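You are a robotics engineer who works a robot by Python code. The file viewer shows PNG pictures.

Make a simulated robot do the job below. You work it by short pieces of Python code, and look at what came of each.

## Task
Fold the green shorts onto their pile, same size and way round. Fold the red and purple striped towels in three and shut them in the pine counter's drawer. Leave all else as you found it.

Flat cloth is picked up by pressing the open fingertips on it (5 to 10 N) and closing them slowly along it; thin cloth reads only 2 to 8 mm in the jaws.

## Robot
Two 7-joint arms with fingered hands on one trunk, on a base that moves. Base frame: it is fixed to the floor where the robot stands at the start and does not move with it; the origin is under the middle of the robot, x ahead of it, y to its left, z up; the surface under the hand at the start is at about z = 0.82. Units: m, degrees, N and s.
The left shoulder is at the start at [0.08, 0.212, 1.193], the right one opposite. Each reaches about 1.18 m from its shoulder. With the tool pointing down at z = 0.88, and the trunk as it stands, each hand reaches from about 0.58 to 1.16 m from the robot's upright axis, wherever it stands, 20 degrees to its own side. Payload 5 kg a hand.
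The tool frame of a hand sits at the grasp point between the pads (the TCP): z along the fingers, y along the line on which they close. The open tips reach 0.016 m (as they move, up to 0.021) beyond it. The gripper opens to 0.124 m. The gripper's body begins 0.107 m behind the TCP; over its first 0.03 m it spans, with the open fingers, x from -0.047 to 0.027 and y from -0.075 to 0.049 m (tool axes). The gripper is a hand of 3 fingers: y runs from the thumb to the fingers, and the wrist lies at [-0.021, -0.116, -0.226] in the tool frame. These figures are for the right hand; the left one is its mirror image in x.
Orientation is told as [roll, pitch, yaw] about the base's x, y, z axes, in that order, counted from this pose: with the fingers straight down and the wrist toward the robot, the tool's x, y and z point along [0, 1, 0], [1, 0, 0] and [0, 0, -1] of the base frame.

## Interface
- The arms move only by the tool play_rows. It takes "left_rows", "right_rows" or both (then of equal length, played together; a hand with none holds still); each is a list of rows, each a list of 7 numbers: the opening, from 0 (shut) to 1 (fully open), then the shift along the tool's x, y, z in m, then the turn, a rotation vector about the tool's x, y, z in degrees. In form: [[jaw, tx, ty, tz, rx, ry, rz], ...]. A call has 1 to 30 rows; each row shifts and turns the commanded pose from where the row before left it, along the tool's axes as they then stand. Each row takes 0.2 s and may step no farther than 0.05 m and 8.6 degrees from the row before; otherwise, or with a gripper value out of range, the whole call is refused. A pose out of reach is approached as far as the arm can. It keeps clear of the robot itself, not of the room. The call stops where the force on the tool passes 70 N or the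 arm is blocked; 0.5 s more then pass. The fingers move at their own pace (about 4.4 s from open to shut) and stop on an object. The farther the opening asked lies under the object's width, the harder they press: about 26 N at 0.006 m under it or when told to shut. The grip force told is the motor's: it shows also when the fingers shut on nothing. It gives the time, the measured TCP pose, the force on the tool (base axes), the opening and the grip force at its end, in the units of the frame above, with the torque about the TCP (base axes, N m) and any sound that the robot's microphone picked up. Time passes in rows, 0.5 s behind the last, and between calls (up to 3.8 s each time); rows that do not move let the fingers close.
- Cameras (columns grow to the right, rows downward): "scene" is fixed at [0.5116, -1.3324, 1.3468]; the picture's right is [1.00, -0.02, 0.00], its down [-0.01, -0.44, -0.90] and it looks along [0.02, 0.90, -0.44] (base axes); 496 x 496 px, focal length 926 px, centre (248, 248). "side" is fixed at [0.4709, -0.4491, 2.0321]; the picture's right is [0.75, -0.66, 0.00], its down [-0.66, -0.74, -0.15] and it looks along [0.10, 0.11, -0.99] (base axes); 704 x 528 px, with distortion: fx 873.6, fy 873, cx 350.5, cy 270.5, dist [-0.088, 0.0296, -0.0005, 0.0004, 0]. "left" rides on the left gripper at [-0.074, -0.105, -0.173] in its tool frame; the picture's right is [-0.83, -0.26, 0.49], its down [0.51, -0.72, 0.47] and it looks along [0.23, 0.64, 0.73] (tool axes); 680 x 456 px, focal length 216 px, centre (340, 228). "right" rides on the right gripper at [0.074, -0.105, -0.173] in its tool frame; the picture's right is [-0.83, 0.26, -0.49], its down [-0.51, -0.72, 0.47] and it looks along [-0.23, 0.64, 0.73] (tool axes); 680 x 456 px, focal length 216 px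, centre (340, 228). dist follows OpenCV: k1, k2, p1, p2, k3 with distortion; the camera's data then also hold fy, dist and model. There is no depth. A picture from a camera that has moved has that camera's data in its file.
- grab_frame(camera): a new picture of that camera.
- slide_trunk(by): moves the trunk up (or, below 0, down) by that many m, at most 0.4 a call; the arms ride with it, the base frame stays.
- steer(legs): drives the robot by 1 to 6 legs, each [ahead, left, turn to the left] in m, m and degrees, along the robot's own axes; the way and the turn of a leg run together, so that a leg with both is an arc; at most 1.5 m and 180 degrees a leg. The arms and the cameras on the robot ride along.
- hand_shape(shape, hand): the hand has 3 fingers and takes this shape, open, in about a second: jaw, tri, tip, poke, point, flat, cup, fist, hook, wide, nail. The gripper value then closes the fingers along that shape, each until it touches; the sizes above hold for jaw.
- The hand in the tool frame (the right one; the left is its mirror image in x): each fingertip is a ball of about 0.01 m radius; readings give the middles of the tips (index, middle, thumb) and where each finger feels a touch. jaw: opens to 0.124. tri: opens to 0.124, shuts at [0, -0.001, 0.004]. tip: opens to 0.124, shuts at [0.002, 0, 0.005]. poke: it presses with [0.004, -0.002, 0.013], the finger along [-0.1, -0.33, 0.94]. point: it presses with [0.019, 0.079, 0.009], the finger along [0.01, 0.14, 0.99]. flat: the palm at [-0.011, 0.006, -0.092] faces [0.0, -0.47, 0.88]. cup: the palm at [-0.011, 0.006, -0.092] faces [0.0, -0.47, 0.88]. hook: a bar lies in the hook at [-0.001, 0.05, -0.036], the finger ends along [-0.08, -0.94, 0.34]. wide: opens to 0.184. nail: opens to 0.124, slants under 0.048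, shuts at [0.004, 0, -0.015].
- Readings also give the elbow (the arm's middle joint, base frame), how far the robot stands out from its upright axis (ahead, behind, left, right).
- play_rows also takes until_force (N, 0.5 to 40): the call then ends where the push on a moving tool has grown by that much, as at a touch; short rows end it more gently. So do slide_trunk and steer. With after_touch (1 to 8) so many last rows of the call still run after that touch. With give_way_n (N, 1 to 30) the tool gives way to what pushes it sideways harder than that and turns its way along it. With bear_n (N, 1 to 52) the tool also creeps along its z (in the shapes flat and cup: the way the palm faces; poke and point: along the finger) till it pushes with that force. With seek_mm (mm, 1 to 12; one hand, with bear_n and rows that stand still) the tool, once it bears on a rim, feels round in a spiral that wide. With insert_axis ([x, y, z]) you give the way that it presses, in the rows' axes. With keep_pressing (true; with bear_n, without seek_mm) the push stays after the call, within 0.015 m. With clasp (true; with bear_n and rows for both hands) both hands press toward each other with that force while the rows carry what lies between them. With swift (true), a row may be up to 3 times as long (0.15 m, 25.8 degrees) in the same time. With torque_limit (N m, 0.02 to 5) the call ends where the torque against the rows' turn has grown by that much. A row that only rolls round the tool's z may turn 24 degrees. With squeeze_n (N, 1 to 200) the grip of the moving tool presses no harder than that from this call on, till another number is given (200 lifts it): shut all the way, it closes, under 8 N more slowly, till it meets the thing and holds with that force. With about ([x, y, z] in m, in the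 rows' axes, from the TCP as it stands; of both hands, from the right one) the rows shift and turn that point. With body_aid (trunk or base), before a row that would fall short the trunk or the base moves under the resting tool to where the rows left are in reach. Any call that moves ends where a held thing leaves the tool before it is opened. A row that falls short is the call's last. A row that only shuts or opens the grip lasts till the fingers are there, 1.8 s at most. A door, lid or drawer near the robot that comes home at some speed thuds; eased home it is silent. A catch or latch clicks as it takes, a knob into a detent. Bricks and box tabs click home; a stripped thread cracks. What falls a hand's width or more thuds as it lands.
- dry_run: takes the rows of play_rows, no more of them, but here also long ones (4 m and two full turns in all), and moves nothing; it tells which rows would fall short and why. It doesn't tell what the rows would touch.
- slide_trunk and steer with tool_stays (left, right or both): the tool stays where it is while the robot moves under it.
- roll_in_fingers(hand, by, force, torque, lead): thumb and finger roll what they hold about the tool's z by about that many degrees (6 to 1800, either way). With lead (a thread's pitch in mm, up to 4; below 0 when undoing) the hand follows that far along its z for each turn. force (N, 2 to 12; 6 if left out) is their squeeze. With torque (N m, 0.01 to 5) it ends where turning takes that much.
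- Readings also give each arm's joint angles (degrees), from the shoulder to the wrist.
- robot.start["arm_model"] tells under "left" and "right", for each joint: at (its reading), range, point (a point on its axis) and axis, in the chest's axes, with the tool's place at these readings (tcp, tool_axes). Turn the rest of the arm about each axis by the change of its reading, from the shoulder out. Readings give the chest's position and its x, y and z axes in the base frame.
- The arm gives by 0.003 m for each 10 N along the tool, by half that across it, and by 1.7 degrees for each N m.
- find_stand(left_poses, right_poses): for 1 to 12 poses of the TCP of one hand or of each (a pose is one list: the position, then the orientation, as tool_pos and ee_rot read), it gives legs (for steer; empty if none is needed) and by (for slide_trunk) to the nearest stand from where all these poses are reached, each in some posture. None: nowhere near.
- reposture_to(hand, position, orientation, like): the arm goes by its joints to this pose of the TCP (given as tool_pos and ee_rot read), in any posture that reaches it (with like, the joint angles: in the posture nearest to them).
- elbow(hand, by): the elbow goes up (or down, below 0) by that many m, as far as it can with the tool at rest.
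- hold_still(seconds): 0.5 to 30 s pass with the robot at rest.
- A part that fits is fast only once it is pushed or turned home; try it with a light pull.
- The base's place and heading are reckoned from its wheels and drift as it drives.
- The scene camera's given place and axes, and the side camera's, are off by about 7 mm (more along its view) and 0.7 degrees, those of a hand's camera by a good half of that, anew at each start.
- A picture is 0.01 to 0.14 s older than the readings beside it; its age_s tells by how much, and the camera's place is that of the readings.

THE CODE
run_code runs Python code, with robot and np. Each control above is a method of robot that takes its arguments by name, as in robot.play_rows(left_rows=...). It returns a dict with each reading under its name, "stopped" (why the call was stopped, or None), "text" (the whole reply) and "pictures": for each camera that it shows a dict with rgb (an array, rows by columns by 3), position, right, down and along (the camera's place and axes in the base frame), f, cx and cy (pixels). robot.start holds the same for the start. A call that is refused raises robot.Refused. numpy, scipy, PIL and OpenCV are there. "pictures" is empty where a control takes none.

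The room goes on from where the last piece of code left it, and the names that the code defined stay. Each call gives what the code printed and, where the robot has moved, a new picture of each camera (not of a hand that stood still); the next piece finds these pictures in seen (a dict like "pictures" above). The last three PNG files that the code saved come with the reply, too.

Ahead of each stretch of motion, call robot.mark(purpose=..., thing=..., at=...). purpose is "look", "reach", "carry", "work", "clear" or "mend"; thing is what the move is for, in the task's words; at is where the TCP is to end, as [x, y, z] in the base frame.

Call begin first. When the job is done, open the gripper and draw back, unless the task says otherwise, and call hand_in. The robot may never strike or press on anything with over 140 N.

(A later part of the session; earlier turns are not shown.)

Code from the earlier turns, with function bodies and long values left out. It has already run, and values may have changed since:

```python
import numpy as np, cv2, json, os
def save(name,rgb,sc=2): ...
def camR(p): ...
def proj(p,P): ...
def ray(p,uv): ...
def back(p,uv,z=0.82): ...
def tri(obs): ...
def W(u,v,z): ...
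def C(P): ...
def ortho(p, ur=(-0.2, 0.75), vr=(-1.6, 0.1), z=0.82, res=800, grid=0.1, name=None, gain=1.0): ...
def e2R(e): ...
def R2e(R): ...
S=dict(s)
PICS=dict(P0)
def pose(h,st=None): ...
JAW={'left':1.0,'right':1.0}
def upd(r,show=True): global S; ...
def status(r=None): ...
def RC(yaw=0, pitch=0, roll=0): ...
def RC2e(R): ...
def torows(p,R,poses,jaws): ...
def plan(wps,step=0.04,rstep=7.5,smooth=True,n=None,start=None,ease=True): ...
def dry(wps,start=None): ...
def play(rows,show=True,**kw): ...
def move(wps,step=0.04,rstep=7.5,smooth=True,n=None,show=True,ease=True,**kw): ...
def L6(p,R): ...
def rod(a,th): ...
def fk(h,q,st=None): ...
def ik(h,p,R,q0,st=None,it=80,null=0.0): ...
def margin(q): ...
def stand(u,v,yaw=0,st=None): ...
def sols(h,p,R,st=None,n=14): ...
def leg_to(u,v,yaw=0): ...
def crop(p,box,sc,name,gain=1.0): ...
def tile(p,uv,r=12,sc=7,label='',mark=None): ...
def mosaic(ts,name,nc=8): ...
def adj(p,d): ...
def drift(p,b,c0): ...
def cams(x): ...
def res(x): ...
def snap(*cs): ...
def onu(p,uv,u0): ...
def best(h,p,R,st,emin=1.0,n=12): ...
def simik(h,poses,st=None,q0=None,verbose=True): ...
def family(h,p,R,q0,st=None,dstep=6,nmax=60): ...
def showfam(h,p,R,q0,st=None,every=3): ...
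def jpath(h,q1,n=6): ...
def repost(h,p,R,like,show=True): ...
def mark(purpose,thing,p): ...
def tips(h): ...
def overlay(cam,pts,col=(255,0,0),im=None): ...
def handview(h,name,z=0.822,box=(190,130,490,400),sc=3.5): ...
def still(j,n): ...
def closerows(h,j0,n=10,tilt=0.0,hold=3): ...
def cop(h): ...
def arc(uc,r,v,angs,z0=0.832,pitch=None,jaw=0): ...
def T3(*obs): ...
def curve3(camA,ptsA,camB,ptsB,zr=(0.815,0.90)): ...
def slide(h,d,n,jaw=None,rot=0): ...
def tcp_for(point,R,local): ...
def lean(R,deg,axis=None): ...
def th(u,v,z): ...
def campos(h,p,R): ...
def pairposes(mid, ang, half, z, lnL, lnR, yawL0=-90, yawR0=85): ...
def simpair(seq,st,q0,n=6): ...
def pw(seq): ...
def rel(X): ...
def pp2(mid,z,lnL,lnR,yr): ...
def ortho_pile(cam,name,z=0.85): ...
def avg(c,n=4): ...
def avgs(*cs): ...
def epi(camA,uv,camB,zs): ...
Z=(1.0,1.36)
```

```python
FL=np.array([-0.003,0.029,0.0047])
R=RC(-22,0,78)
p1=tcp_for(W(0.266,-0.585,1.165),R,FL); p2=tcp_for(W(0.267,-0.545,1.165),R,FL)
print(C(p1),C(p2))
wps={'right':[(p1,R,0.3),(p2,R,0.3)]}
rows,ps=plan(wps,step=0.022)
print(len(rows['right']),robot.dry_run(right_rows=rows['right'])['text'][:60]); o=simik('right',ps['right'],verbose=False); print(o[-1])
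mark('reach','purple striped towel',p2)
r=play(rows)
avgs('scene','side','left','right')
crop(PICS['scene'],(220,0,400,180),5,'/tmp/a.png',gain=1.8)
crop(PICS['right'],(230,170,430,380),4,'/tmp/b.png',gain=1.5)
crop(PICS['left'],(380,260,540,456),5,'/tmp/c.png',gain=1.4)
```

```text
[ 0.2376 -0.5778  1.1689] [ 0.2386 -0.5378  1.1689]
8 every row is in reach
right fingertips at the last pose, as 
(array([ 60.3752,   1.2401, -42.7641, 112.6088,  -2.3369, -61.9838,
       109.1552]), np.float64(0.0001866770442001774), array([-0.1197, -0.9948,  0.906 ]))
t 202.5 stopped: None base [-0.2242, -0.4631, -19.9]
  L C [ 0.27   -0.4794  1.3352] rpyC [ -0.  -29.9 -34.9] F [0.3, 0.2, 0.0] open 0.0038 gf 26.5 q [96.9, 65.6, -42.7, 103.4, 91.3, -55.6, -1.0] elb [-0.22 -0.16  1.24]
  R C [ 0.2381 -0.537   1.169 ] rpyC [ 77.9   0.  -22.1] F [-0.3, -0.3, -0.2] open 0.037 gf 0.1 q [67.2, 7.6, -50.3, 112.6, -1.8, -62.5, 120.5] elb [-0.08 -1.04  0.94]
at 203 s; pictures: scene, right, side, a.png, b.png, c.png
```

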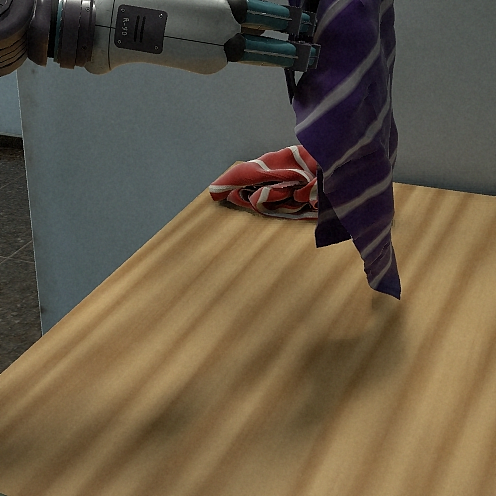

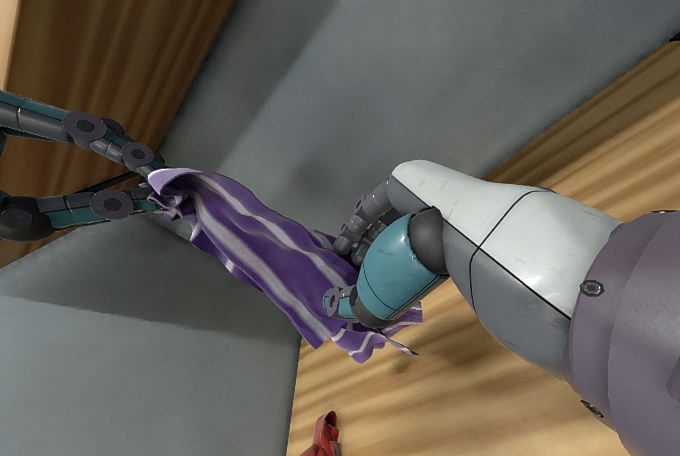

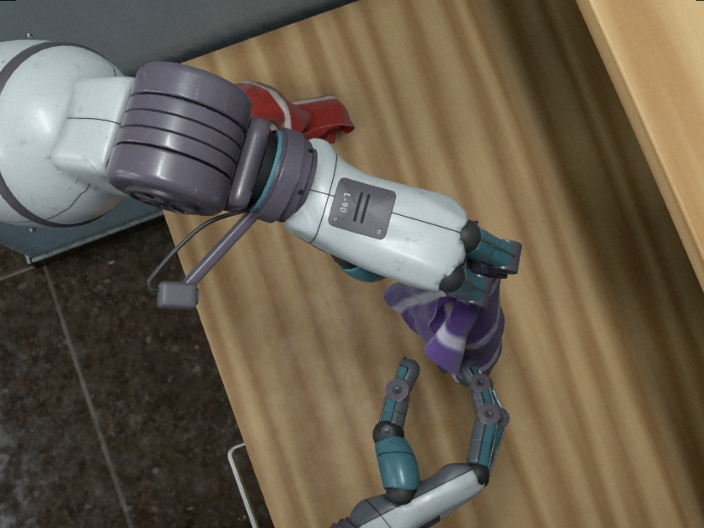

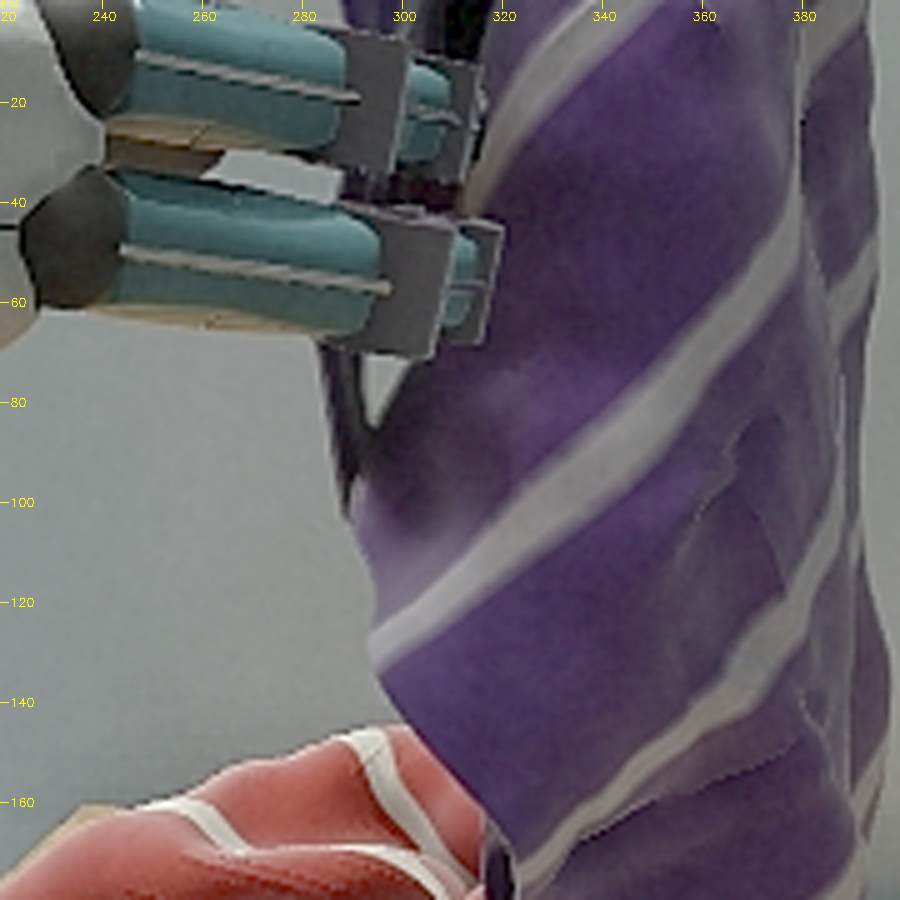

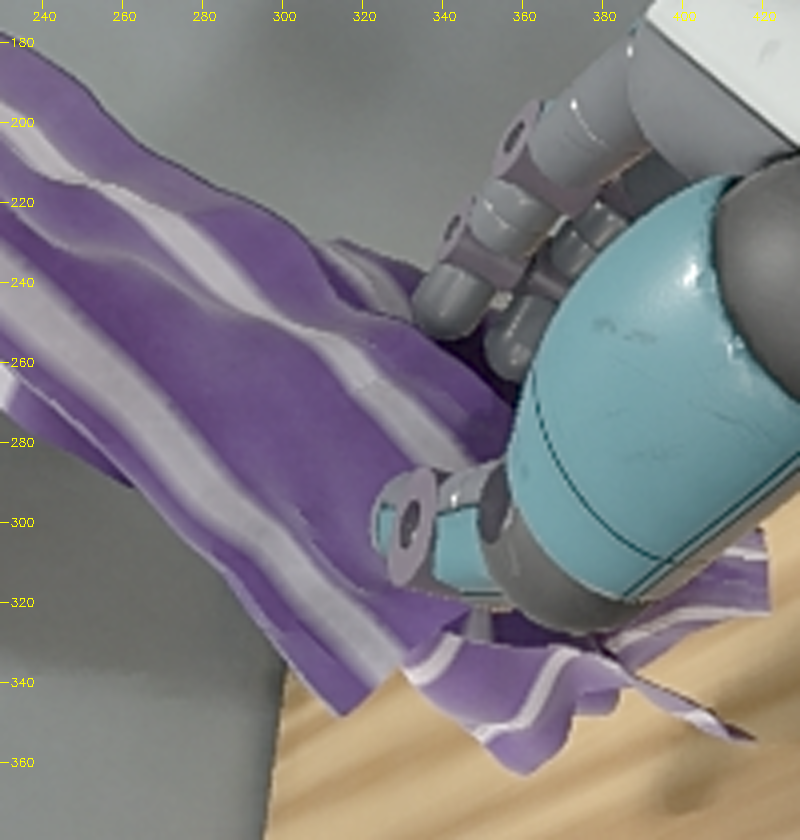

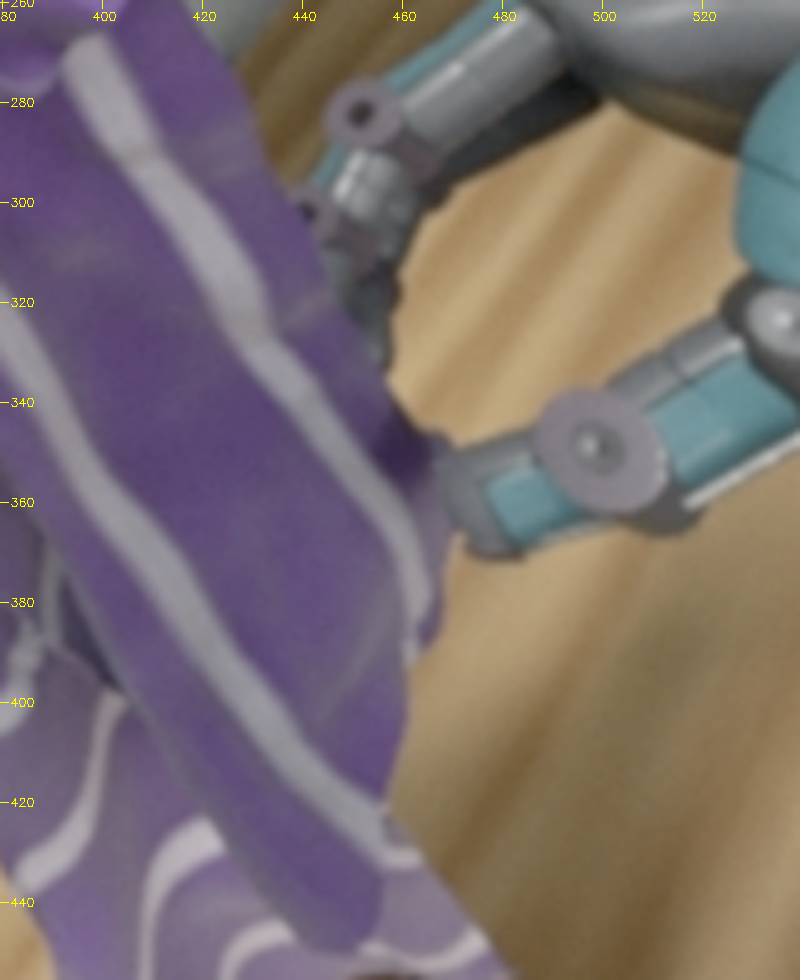

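```python
R=RC(-18,0,78)
p1=tcp_for(W(0.260,-0.520,1.160),R,FL); p2=tcp_for(W(0.247,-0.512,1.140),R,FL); p3=tcp_for(W(0.240,-0.512,1.121),R,FL)
wps={'right':[(p1,R,0.3),(p2,R,0.27),(p3,R,0.22)]}
rows,ps=plan(wps,step=0.012)
print(len(rows['right']),robot.dry_run(right_rows=rows['right'])['text'][:60])
mark('reach','purple striped towel',p3)
r=play(rows)
avgs('scene','side','left','right')
crop(PICS['scene'],(220,0,400,180),5,'/tmp/a.png',gain=1.8)
crop(PICS['right'],(230,170,430,380),4,'/tmp/b.png',gain=1.5)
crop(PICS['left'],(380,290,540,456),5,'/tmp/c.png',gain=1.4)
```

```text
7 every row is in reach
right fingertips at the last pose, as 
t 204.9 stopped: None base [-0.2242, -0.463, -19.9]
  L C [ 0.2701 -0.4791  1.3349] rpyC [ -0.  -29.9 -34.9] F [0.2, 0.1, -0.2] open 0.0038 gf 25.9 q [96.8, 65.6, -42.7, 103.4, 91.3, -55.5, -1.0] elb [-0.22 -0.16  1.24]
  R C [ 0.2116 -0.5071  1.1245] rpyC [ 78.    0.  -18.2] F [-0.7, -1.0, 0.1] open 0.0253 gf 0.0 q [63.7, 7.2, -53.3, 111.7, -3.5, -57.5, 120.6] elb [-0.1  -1.04  0.92]
at 205 s; pictures: scene, right, side, a.png, b.png, c.png
```

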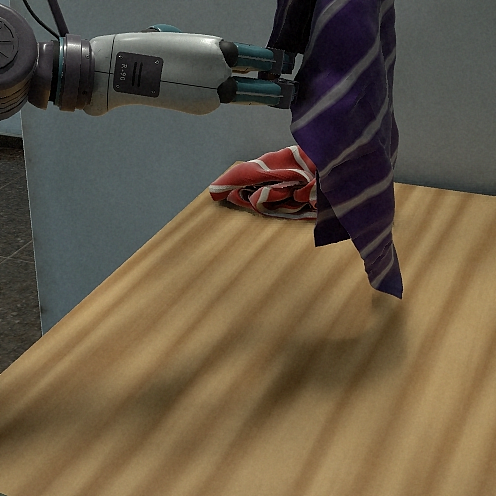

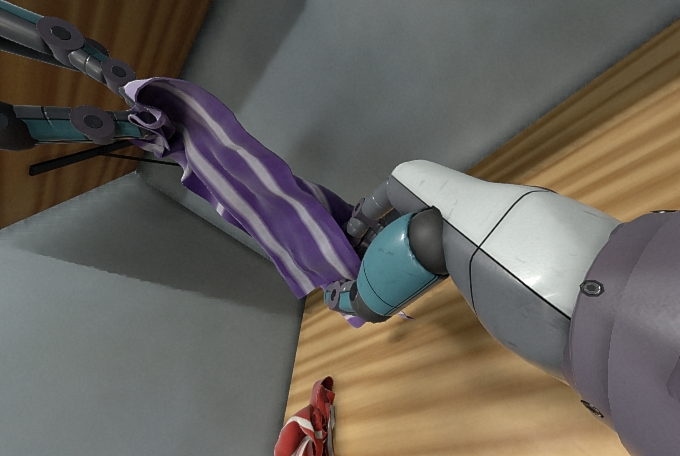

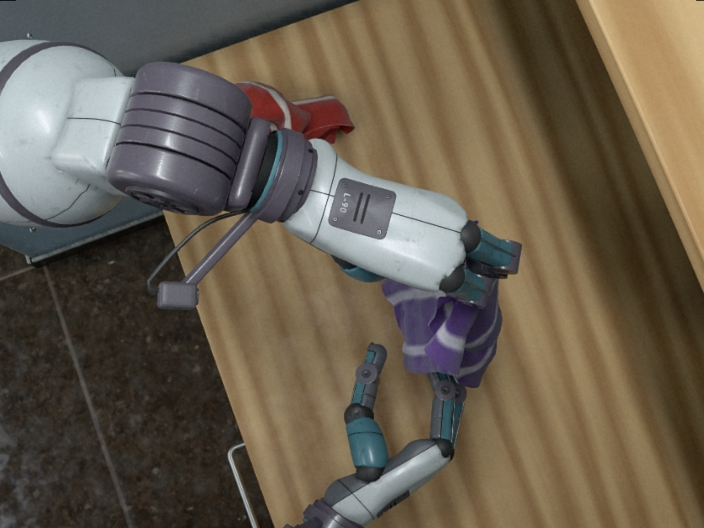

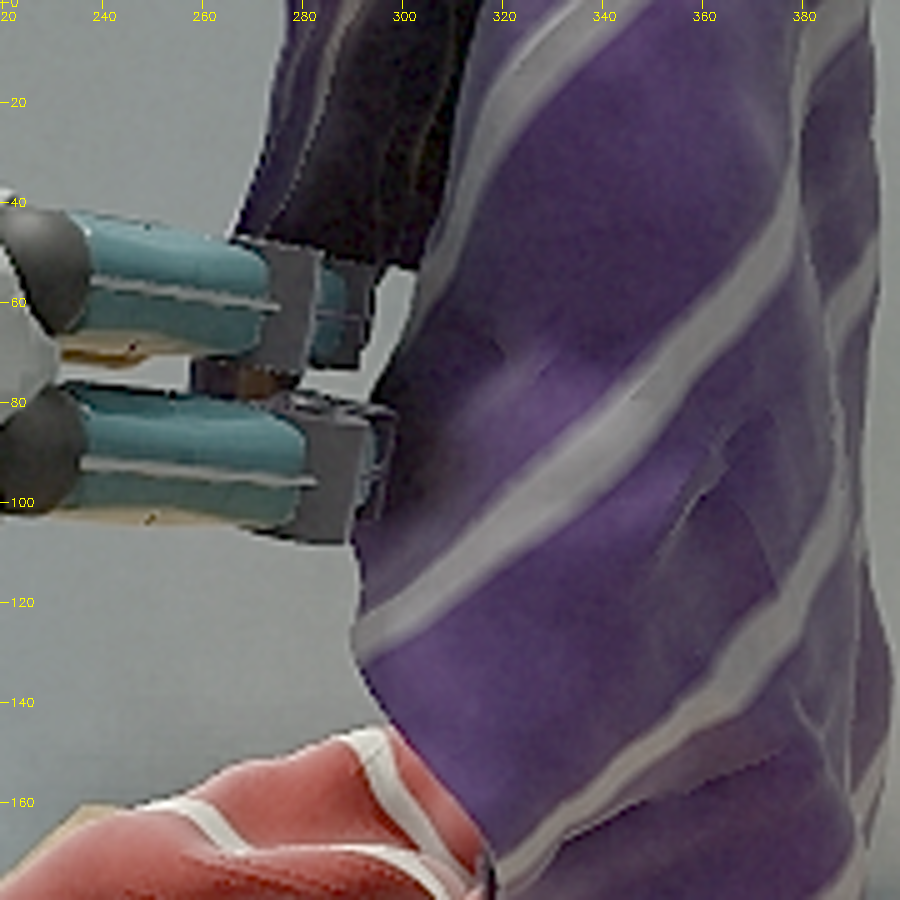

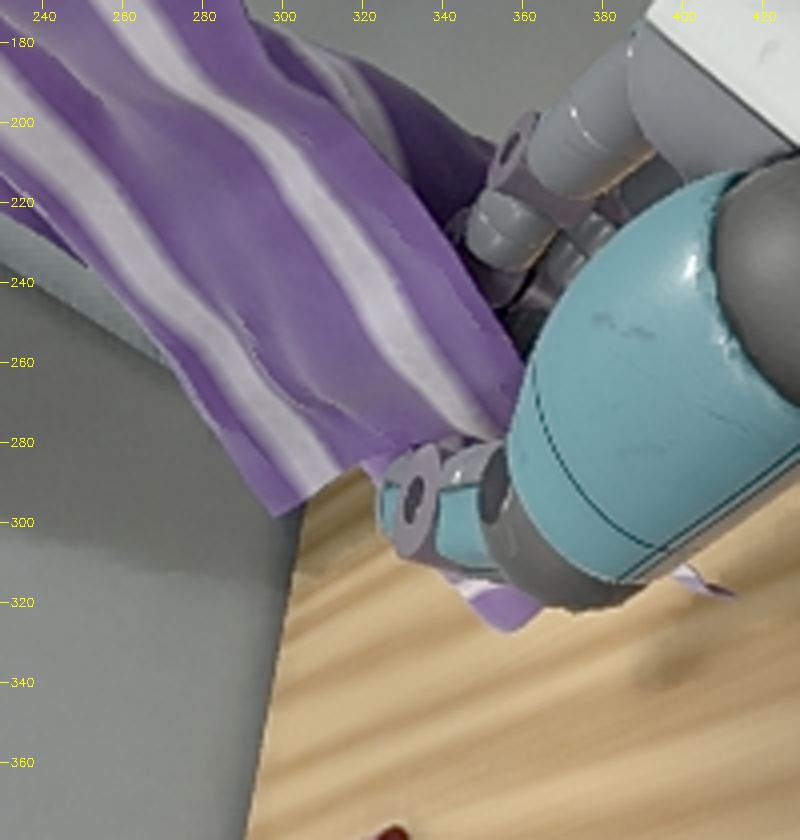

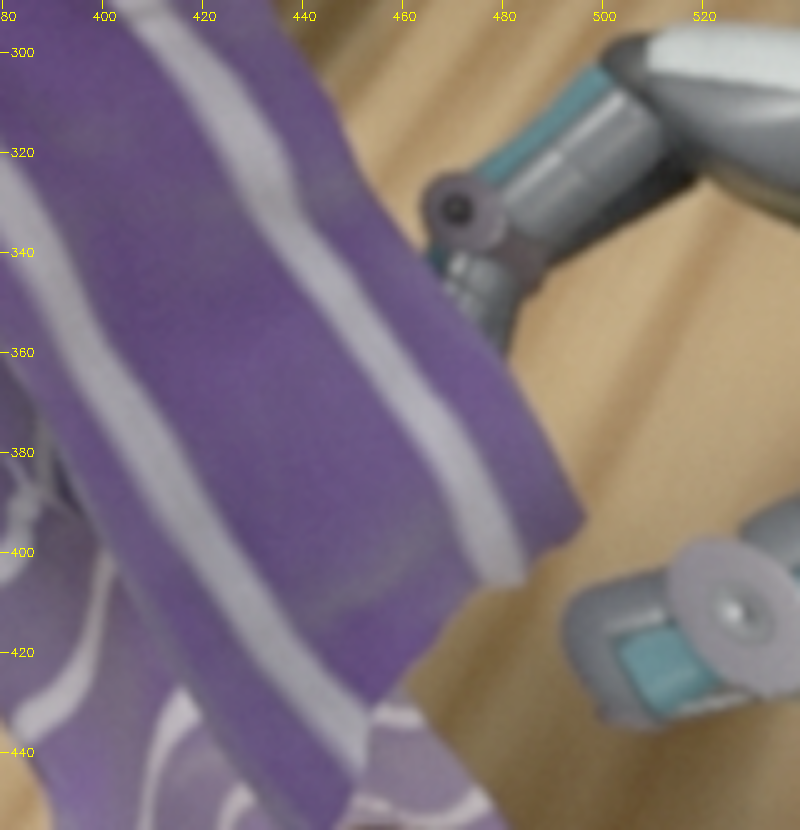

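```python
crop(PICS['side'],(340,300,490,420),7,'/tmp/a.png',gain=1.4)
B,e=T3(('left',(497,393)),('side',(405,367))); print('B',B,e)
s1,e=T3(('left',(480,406)),('side',(403,350))); print('s1',s1,e)
p,R=pose('right')
print('tool',(R.T@(W(*B)-p)).round(4),(R.T@(W(*s1)-p)).round(4))
t=tips('right'); print('tips in left',proj(PICS['left'],t).round(0),'side',proj(PICS['side'],t).round(0))
print('thumb seen',T3(('left',(503,418)),('side',(377,351))),C(t[2]).round(4))
print('tcp in left',proj(PICS['left'],p[None]).round(0),'side',proj(PICS['side'],p[None]).round(0))
```

```text
B [ 0.219  -0.5231  1.1049] [0.0006 0.0006]
s1 [ 0.2252 -0.5027  1.1051] [0.0039 0.0039]
tool [-0.0219  0.012  -0.0085] [-0.0172  0.0115  0.0123]
tips in left [[467. 381.]
 [479. 390.]
 [511. 429.]] side [[417. 345.]
 [415. 352.]
 [372. 351.]]
thumb seen (array([ 0.1957, -0.4983,  1.1327]), array([0.0003, 0.0003])) [ 0.1907 -0.4959  1.1233]
tcp in left [[492. 402.]] side [[394. 354.]]
at 205 s; pictures: a.png
```

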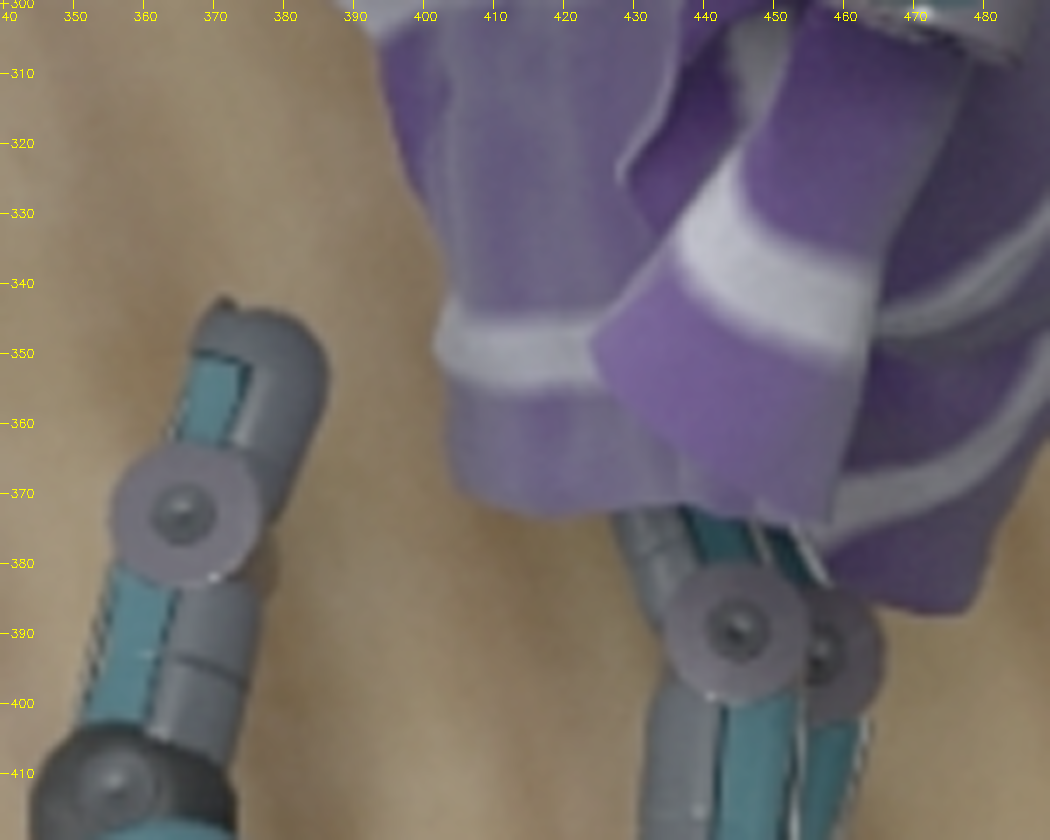

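```python
p,R=pose('right')
mark('work','purple striped towel',p+R@np.array([-0.002,0.004,0.008]))
rows={'right':[[0.2,-0.001,0.002,0.004,0,0,0],[0.17,-0.001,0.002,0.004,0,0,0]]+[[j,0,0,0,0,0,0] for j in (0.12,0.07,0.0,0.0)]}
r=play(rows)
print(S['right_fingertips'])
avgs('side','left','right')
crop(PICS['side'],(340,300,490,420),7,'/tmp/a.png',gain=1.4)
crop(PICS['right'],(230,170,430,380),4,'/tmp/b.png',gain=1.5)
crop(PICS['left'],(380,290,540,456),5,'/tmp/c.png',gain=1.4)
```

```text
t 208.8 stopped: None base [-0.2242, -0.463, -19.9]
  L C [ 0.27  -0.479  1.335] rpyC [ -0.  -29.9 -34.9] F [0.2, 0.2, -0.3] open 0.0038 gf 26.0 q [96.8, 65.6, -42.7, 103.4, 91.3, -55.5, -1.0] elb [-0.22 -0.16  1.24]
  R C [ 0.2176 -0.5007  1.1208] rpyC [ 77.9   0.  -18.1] F [-0.9, -0.8, 0.2] open 0.0014 gf 26.0 q [63.8, 6.5, -53.3, 110.3, -3.8, -56.6, 120.5] elb [-0.1  -1.03  0.92]
[[0.0075, 0.0094, 0.0039], [-0.0151, 0.0077, 0.0039], [0.0, -0.008, 0.0028]]
at 209 s; pictures: scene, right, side, a.png, b.png, c.png
```

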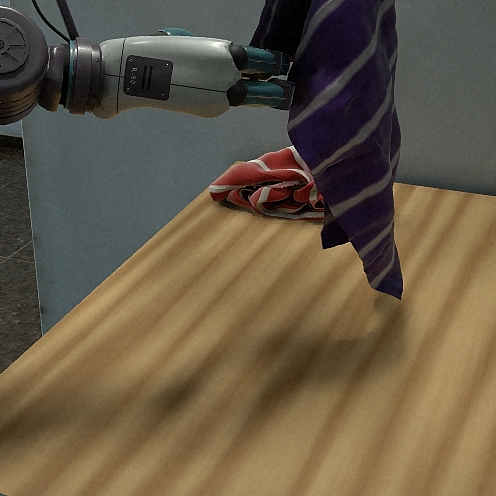

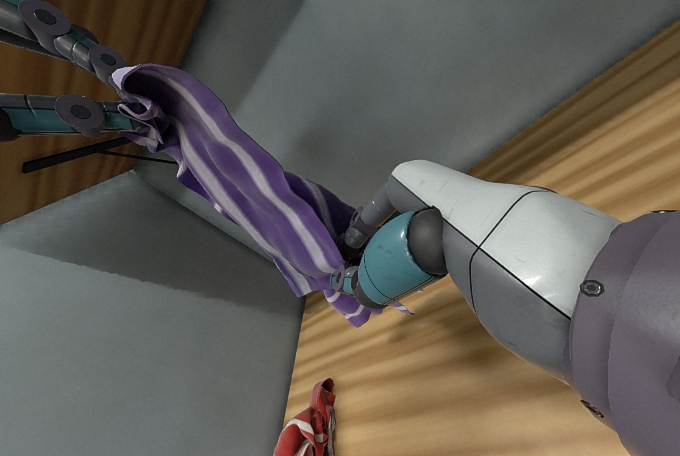

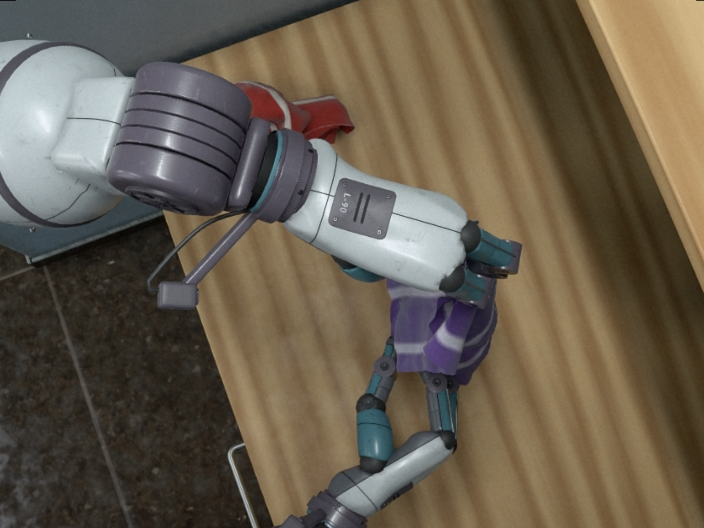

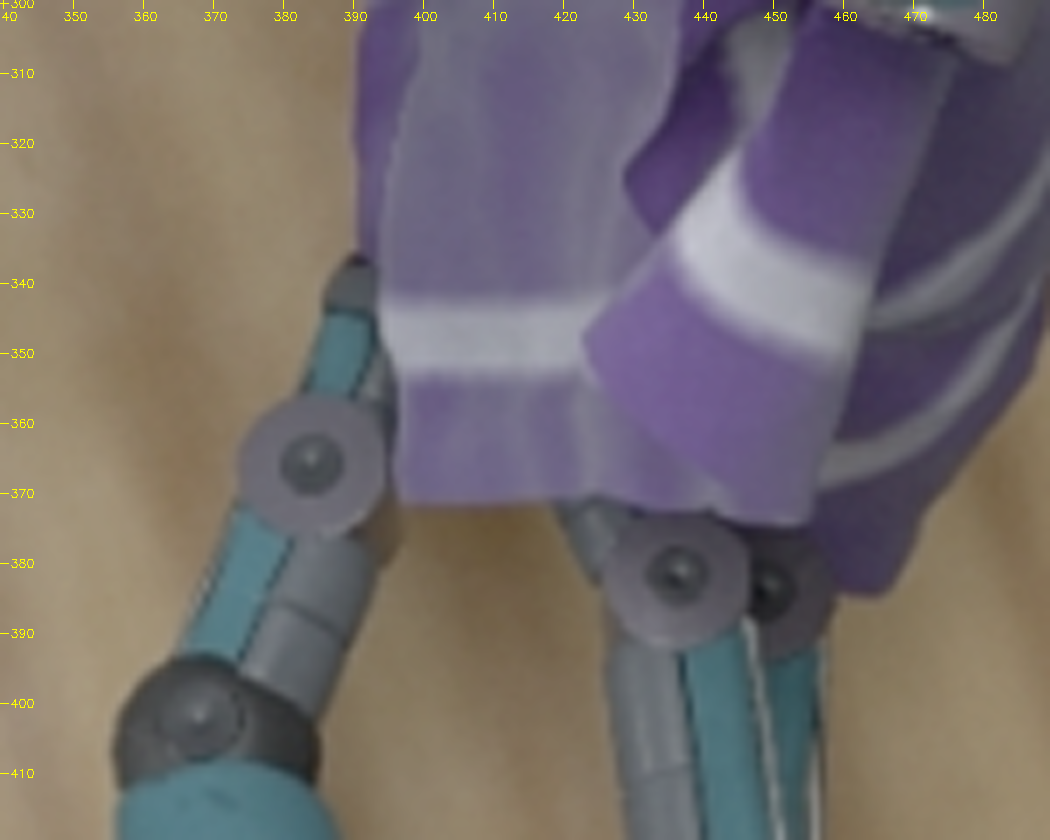

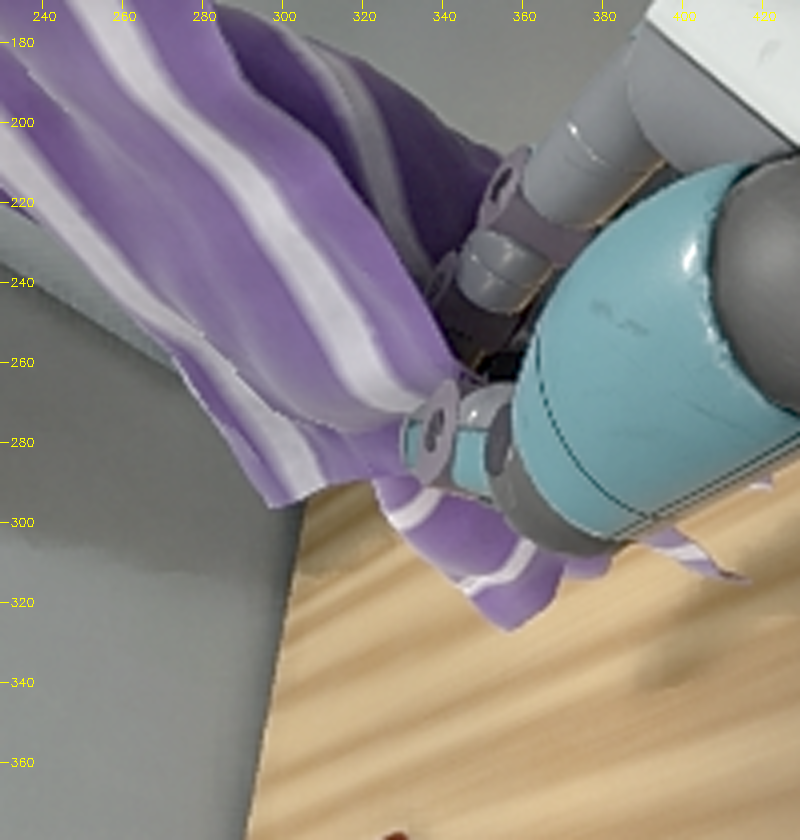

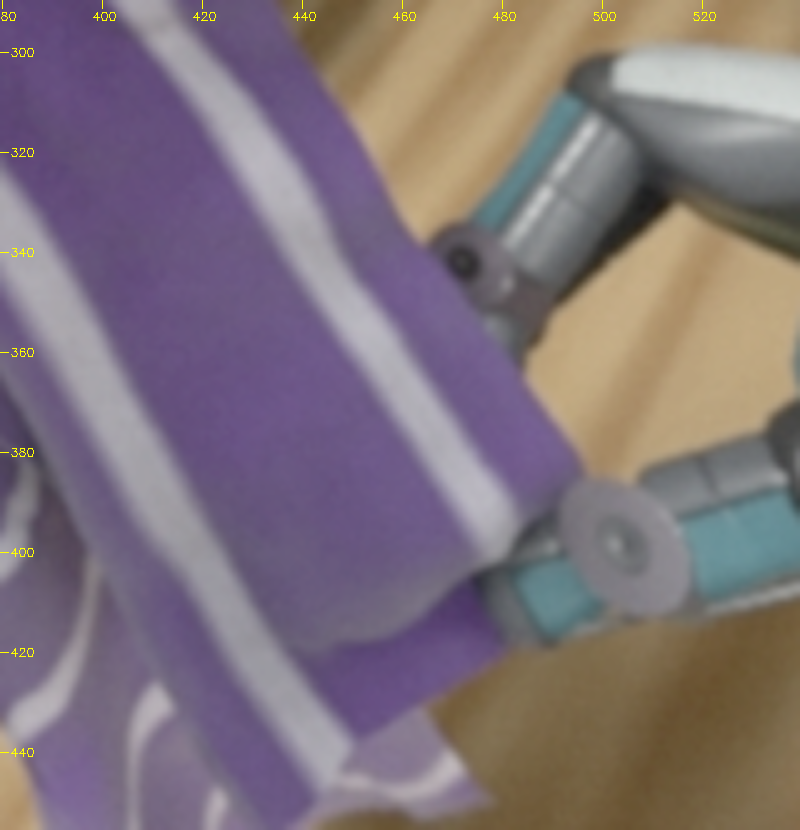

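```python
L0=np.array([0.27,-0.479,1.335]); rr=0.212
def arc(th,u): return W(u,L0[1]-rr*np.sin(np.radians(th)),L0[2]-rr*np.cos(np.radians(th)))
wps={'right':[(arc(30,0.222),RC(-12,-5,55),0),(arc(60,0.24),RC(-5,-14,28),0),(arc(90,0.255),RC(0,-25,0),0)]}
rows,ps=plan(wps,step=0.028)
print(len(rows['right']),robot.dry_run(right_rows=rows['right'])['text'][:60]); o=simik('right',ps['right'])
mark('work','purple striped towel',arc(90,0.255))
r=play(rows)
```

```text
13 every row is in reach
right fingertips at the last pose, as 
    r [ 66.   9. -54. 112.   0. -59. 118.] 0.0 [-0.09 -1.05  0.94]
    r [ 75.  15. -54. 115.  14. -69. 108.] 0.0 [-0.05 -1.1   1.  ]
    r [ 83.  19. -55. 116.  25. -77.  99.] 0.0 [-0.02 -1.14  1.06]
    r [ 92.  21. -56. 115.  32. -84.  90.] 0.0 [ 0.01 -1.15  1.12]
    r [100.  21. -58. 113.  35. -92.  82.] 0.0 [ 0.03 -1.15  1.19]
    r [109.  19. -61. 110.  35. -99.  76.] 0.0 [ 0.04 -1.13  1.25]
    r [ 115.   17.  -65.  107.   34. -104.   70.] 0.0 [ 0.04 -1.11  1.3 ]
    r [ 115.   17.  -65.  107.   34. -104.   70.] 0.0 [ 0.04 -1.11  1.3 ]
t 212.5 stopped: None base [-0.2242, -0.463, -19.9]
  L C [ 0.2698 -0.4791  1.3352] rpyC [ -0.  -29.9 -34.9] F [0.0, 0.0, -0.2] open 0.0038 gf 26.1 q [97.4, 65.8, -43.5, 103.4, 91.6, -55.1, -1.0] elb [-0.22 -0.16  1.24]
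  R C [ 0.2548 -0.6918  1.3353] rpyC [  0.3 -25.1  -0.1] F [-0.3, 0.0, -0.3] open 0.0013 gf 25.9 q [115.4, 17.1, -64.5, 107.1, 34.4, -103.7, 70.0] elb [ 0.04 -1.12  1.3 ]
at 213 s; pictures: scene, right, side
```

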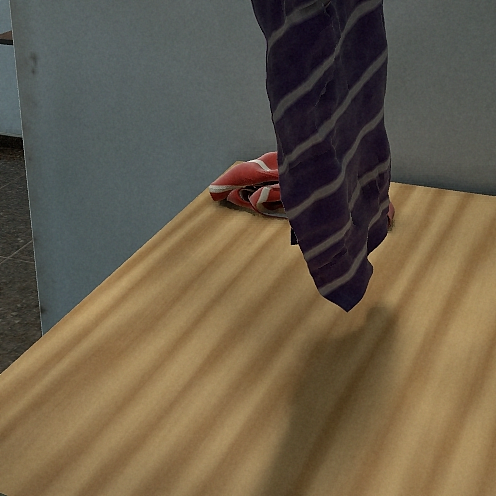

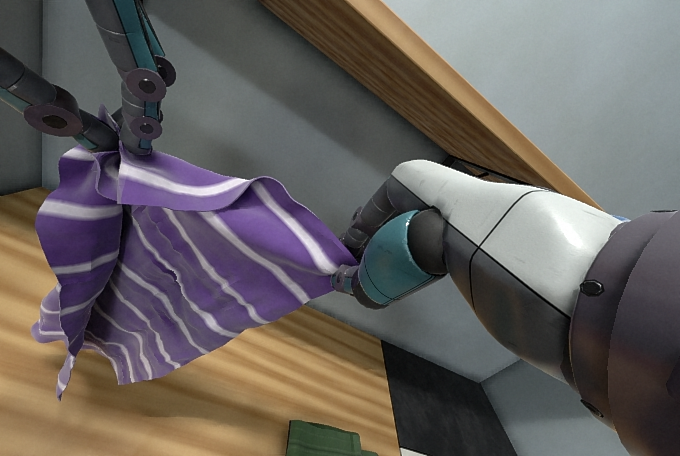

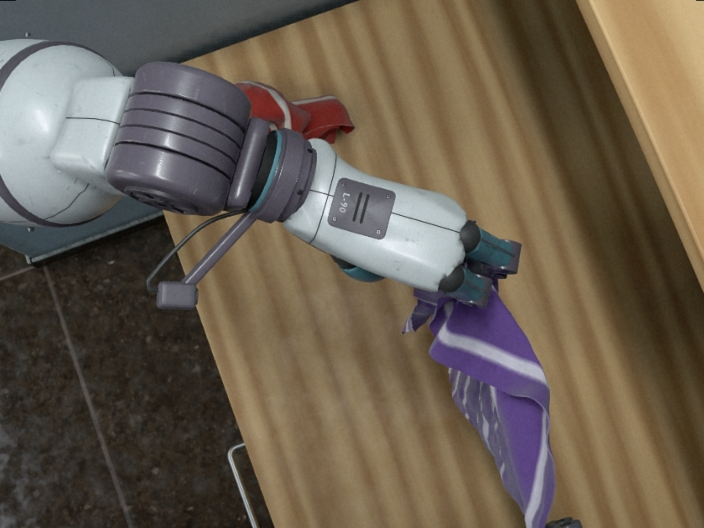

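```python
def clear2(ps,show=True):
    # min distance between simple capsule models of both hands
    def pts(h,p,R):
        s=1 if h=='right' else -1
        L=[((0,0,0),0.022),((0,0.035,-0.04),0.025),((0,-0.03,-0.04),0.018),((0,0.045,-0.075),0.03),((0,-0.05,-0.085),0.025),((-0.005*s,0,-0.125),0.04),((-0.012*s,-0.05,-0.16),0.045),((-0.021*s,-0.116,-0.226),0.065),((0.074*s,-0.105,-0.173),0.025),((0.04*s,-0.09,-0.18),0.015)]
        return np.array([p+R@np.array(a) for a,_ in L]),np.array([b for _,b in L])
    n=max(len(v) for v in ps.values()); out=[]
    for k in range(n):
        A,ra=pts('left',*(ps['left'][k] if 'left' in ps else pose('left'))); B,rb=pts('right',*(ps['right'][k] if 'right' in ps else pose('right')))
        out.append((np.linalg.norm(A[:,None]-B[None],axis=2)-ra[:,None]-rb[None]).min())
    if show: print('clearance',np.round(out,3))
    return np.array(out)
def chk(rows,ps,ikv=False):
    n=len(next(iter(rows.values())))
    t=robot.dry_run(**{h+'_rows':rows[h][:30] for h in rows})['text']
    print(n,'rows:',[l for l in t.split('\n') if 'fingertips' not in l])
    c=clear2(ps,False); print('min hand clearance %.3f'%c.min())
    for h in ps:
        o=simik(h,ps[h],verbose=ikv); el=np.array([e[2] for e in o]); print(h,'q end',o[-1][0].round(0),'elbow v',el[:,1].min().round(2),el[:,1].max().round(2),'zmin',el[:,2].min().round(2),'err',round(max(e[1] for e in o),4))
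wps={'right':[(W(0.26,-0.665,1.355),RC(5,-30,0),0),(W(0.27,-0.63,1.375),RC(10,-35,0),0)],
     'left':[(W(0.25,-0.485,1.265),RC(-20,-20,-25),0),(W(0.225,-0.53,1.20),RC(0,-8,-60),0)]}
rows,ps=plan(wps,step=0.025)
chk(rows,ps)
print([round(float(np.linalg.norm(a[0]-b[0])),3) for a,b in zip(ps['left'],ps['right'])])
```

```text
10 rows: ['every row is in reach']
min hand clearance 0.131
right q end [117.  15. -66. 105.  29. -92.  66.] elbow v -1.11 -1.09 zmin 1.3 err 0.0001
left q end [ 76.  73. -45. 109. 113. -34.  34.] elbow v -0.16 -0.14 zmin 1.2 err 0.0003
[0.209, 0.204, 0.201, 0.201, 0.202, 0.203, 0.204, 0.205, 0.206, 0.207]
at 216 s; pictures: scene, side
```

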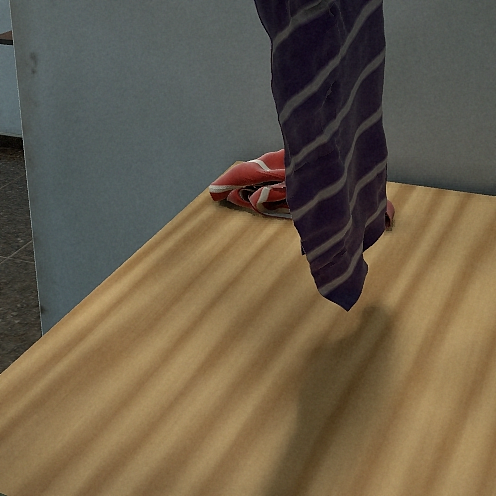

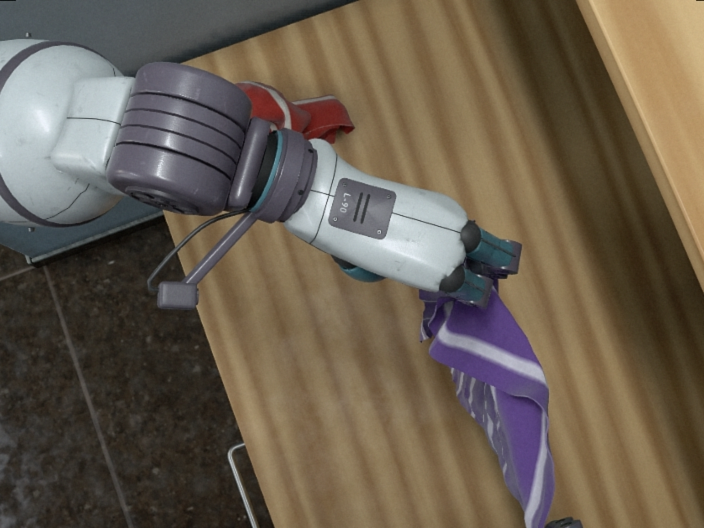

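```python
st={h:ps[h][-1] for h in ps}
J0=dict(JAW); JAW['left']=0.36
rows2,ps2=plan({'left':[(W(0.215,-0.455,1.15),RC(10,0,-75),0.36)],'right':[(st['right'][0],st['right'][1],0)]},step=0.02,start=st)
JAW.update(J0)
mark('mend','purple striped towel',W(0.215,-0.455,1.15))
rowsA={'left':rows['left']+still(0.36,3),'right':rows['right']+still(0,3)}
r=play(rowsA)
r=play(rows2)
```

```text
t 219.0 stopped: None base [-0.2242, -0.463, -19.9]
  L C [ 0.2247 -0.5298  1.2   ] rpyC [-60.1  -7.9  -0.4] F [0.3, 0.4, 0.2] open 0.0443 gf 0.0 q [76.6, 73.3, -45.6, 108.9, 113.6, -33.8, 32.9] elb [-0.3  -0.14  1.2 ]
  R C [ 0.2705 -0.6297  1.3743] rpyC [  0.1 -35.    9.9] F [-0.5, -0.7, -0.5] open 0.0011 gf 26.0 q [116.6, 14.5, -65.6, 105.0, 28.5, -91.8, 66.1] elb [ 0.05 -1.09  1.31]
t 220.9 stopped: None base [-0.2242, -0.4631, -19.9]
  L C [ 0.2155 -0.4551  1.1502] rpyC [-74.9   0.1   9.9] F [0.5, 0.3, 0.2] open 0.0443 gf 0.1 q [56.2, 79.8, -36.4, 107.2, 140.8, -22.8, 18.4] elb [-0.36 -0.12  1.2 ]
  R C [ 0.2707 -0.6301  1.3742] rpyC [  0.1 -34.9   9.9] F [-0.6, -0.3, -0.5] open 0.0011 gf 26.5 q [116.6, 14.5, -65.6, 105.0, 28.5, -91.8, 66.1] elb [ 0.05 -1.09  1.31]
at 221 s; pictures: scene, right, left, side
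```

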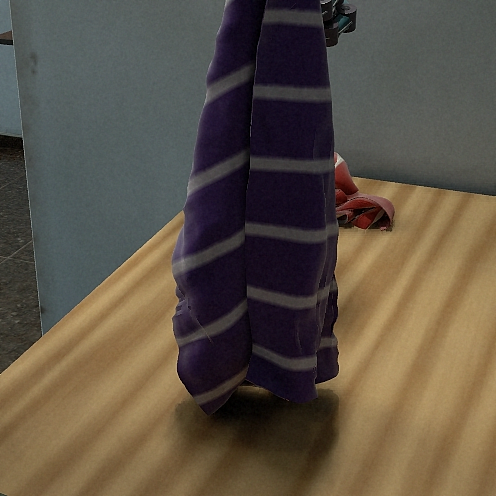

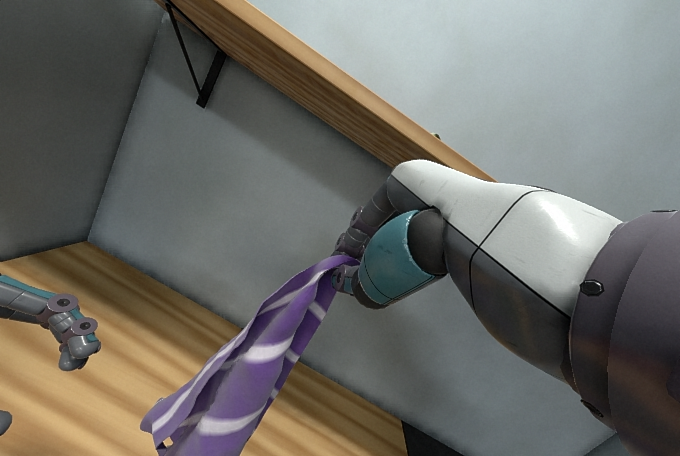

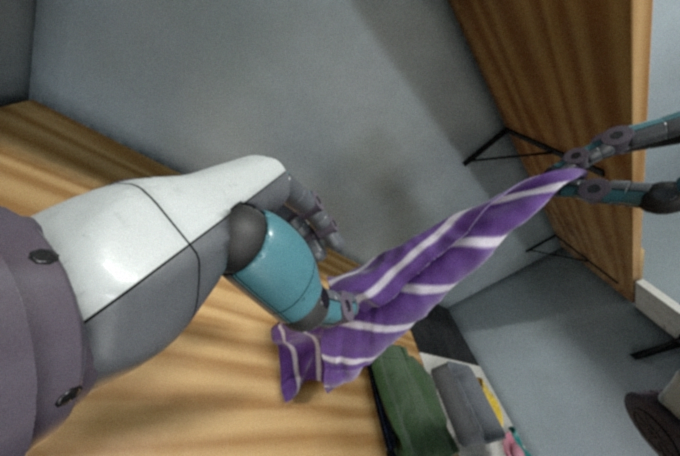

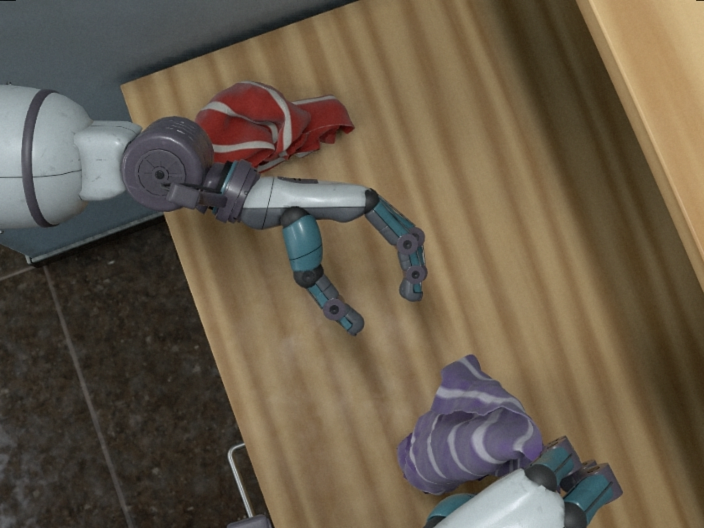

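```python
avgs('scene','side','left','right')
crop(PICS['scene'],(200,0,420,330),3,'/tmp/a.png',gain=1.8)
crop(PICS['left'],(270,120,600,400),3,'/tmp/b.png',gain=1.5)
crop(PICS['right'],(130,200,400,456),3.5,'/tmp/c.png',gain=1.4)
```

```text
at 223 s; pictures: a.png, b.png, c.png
```

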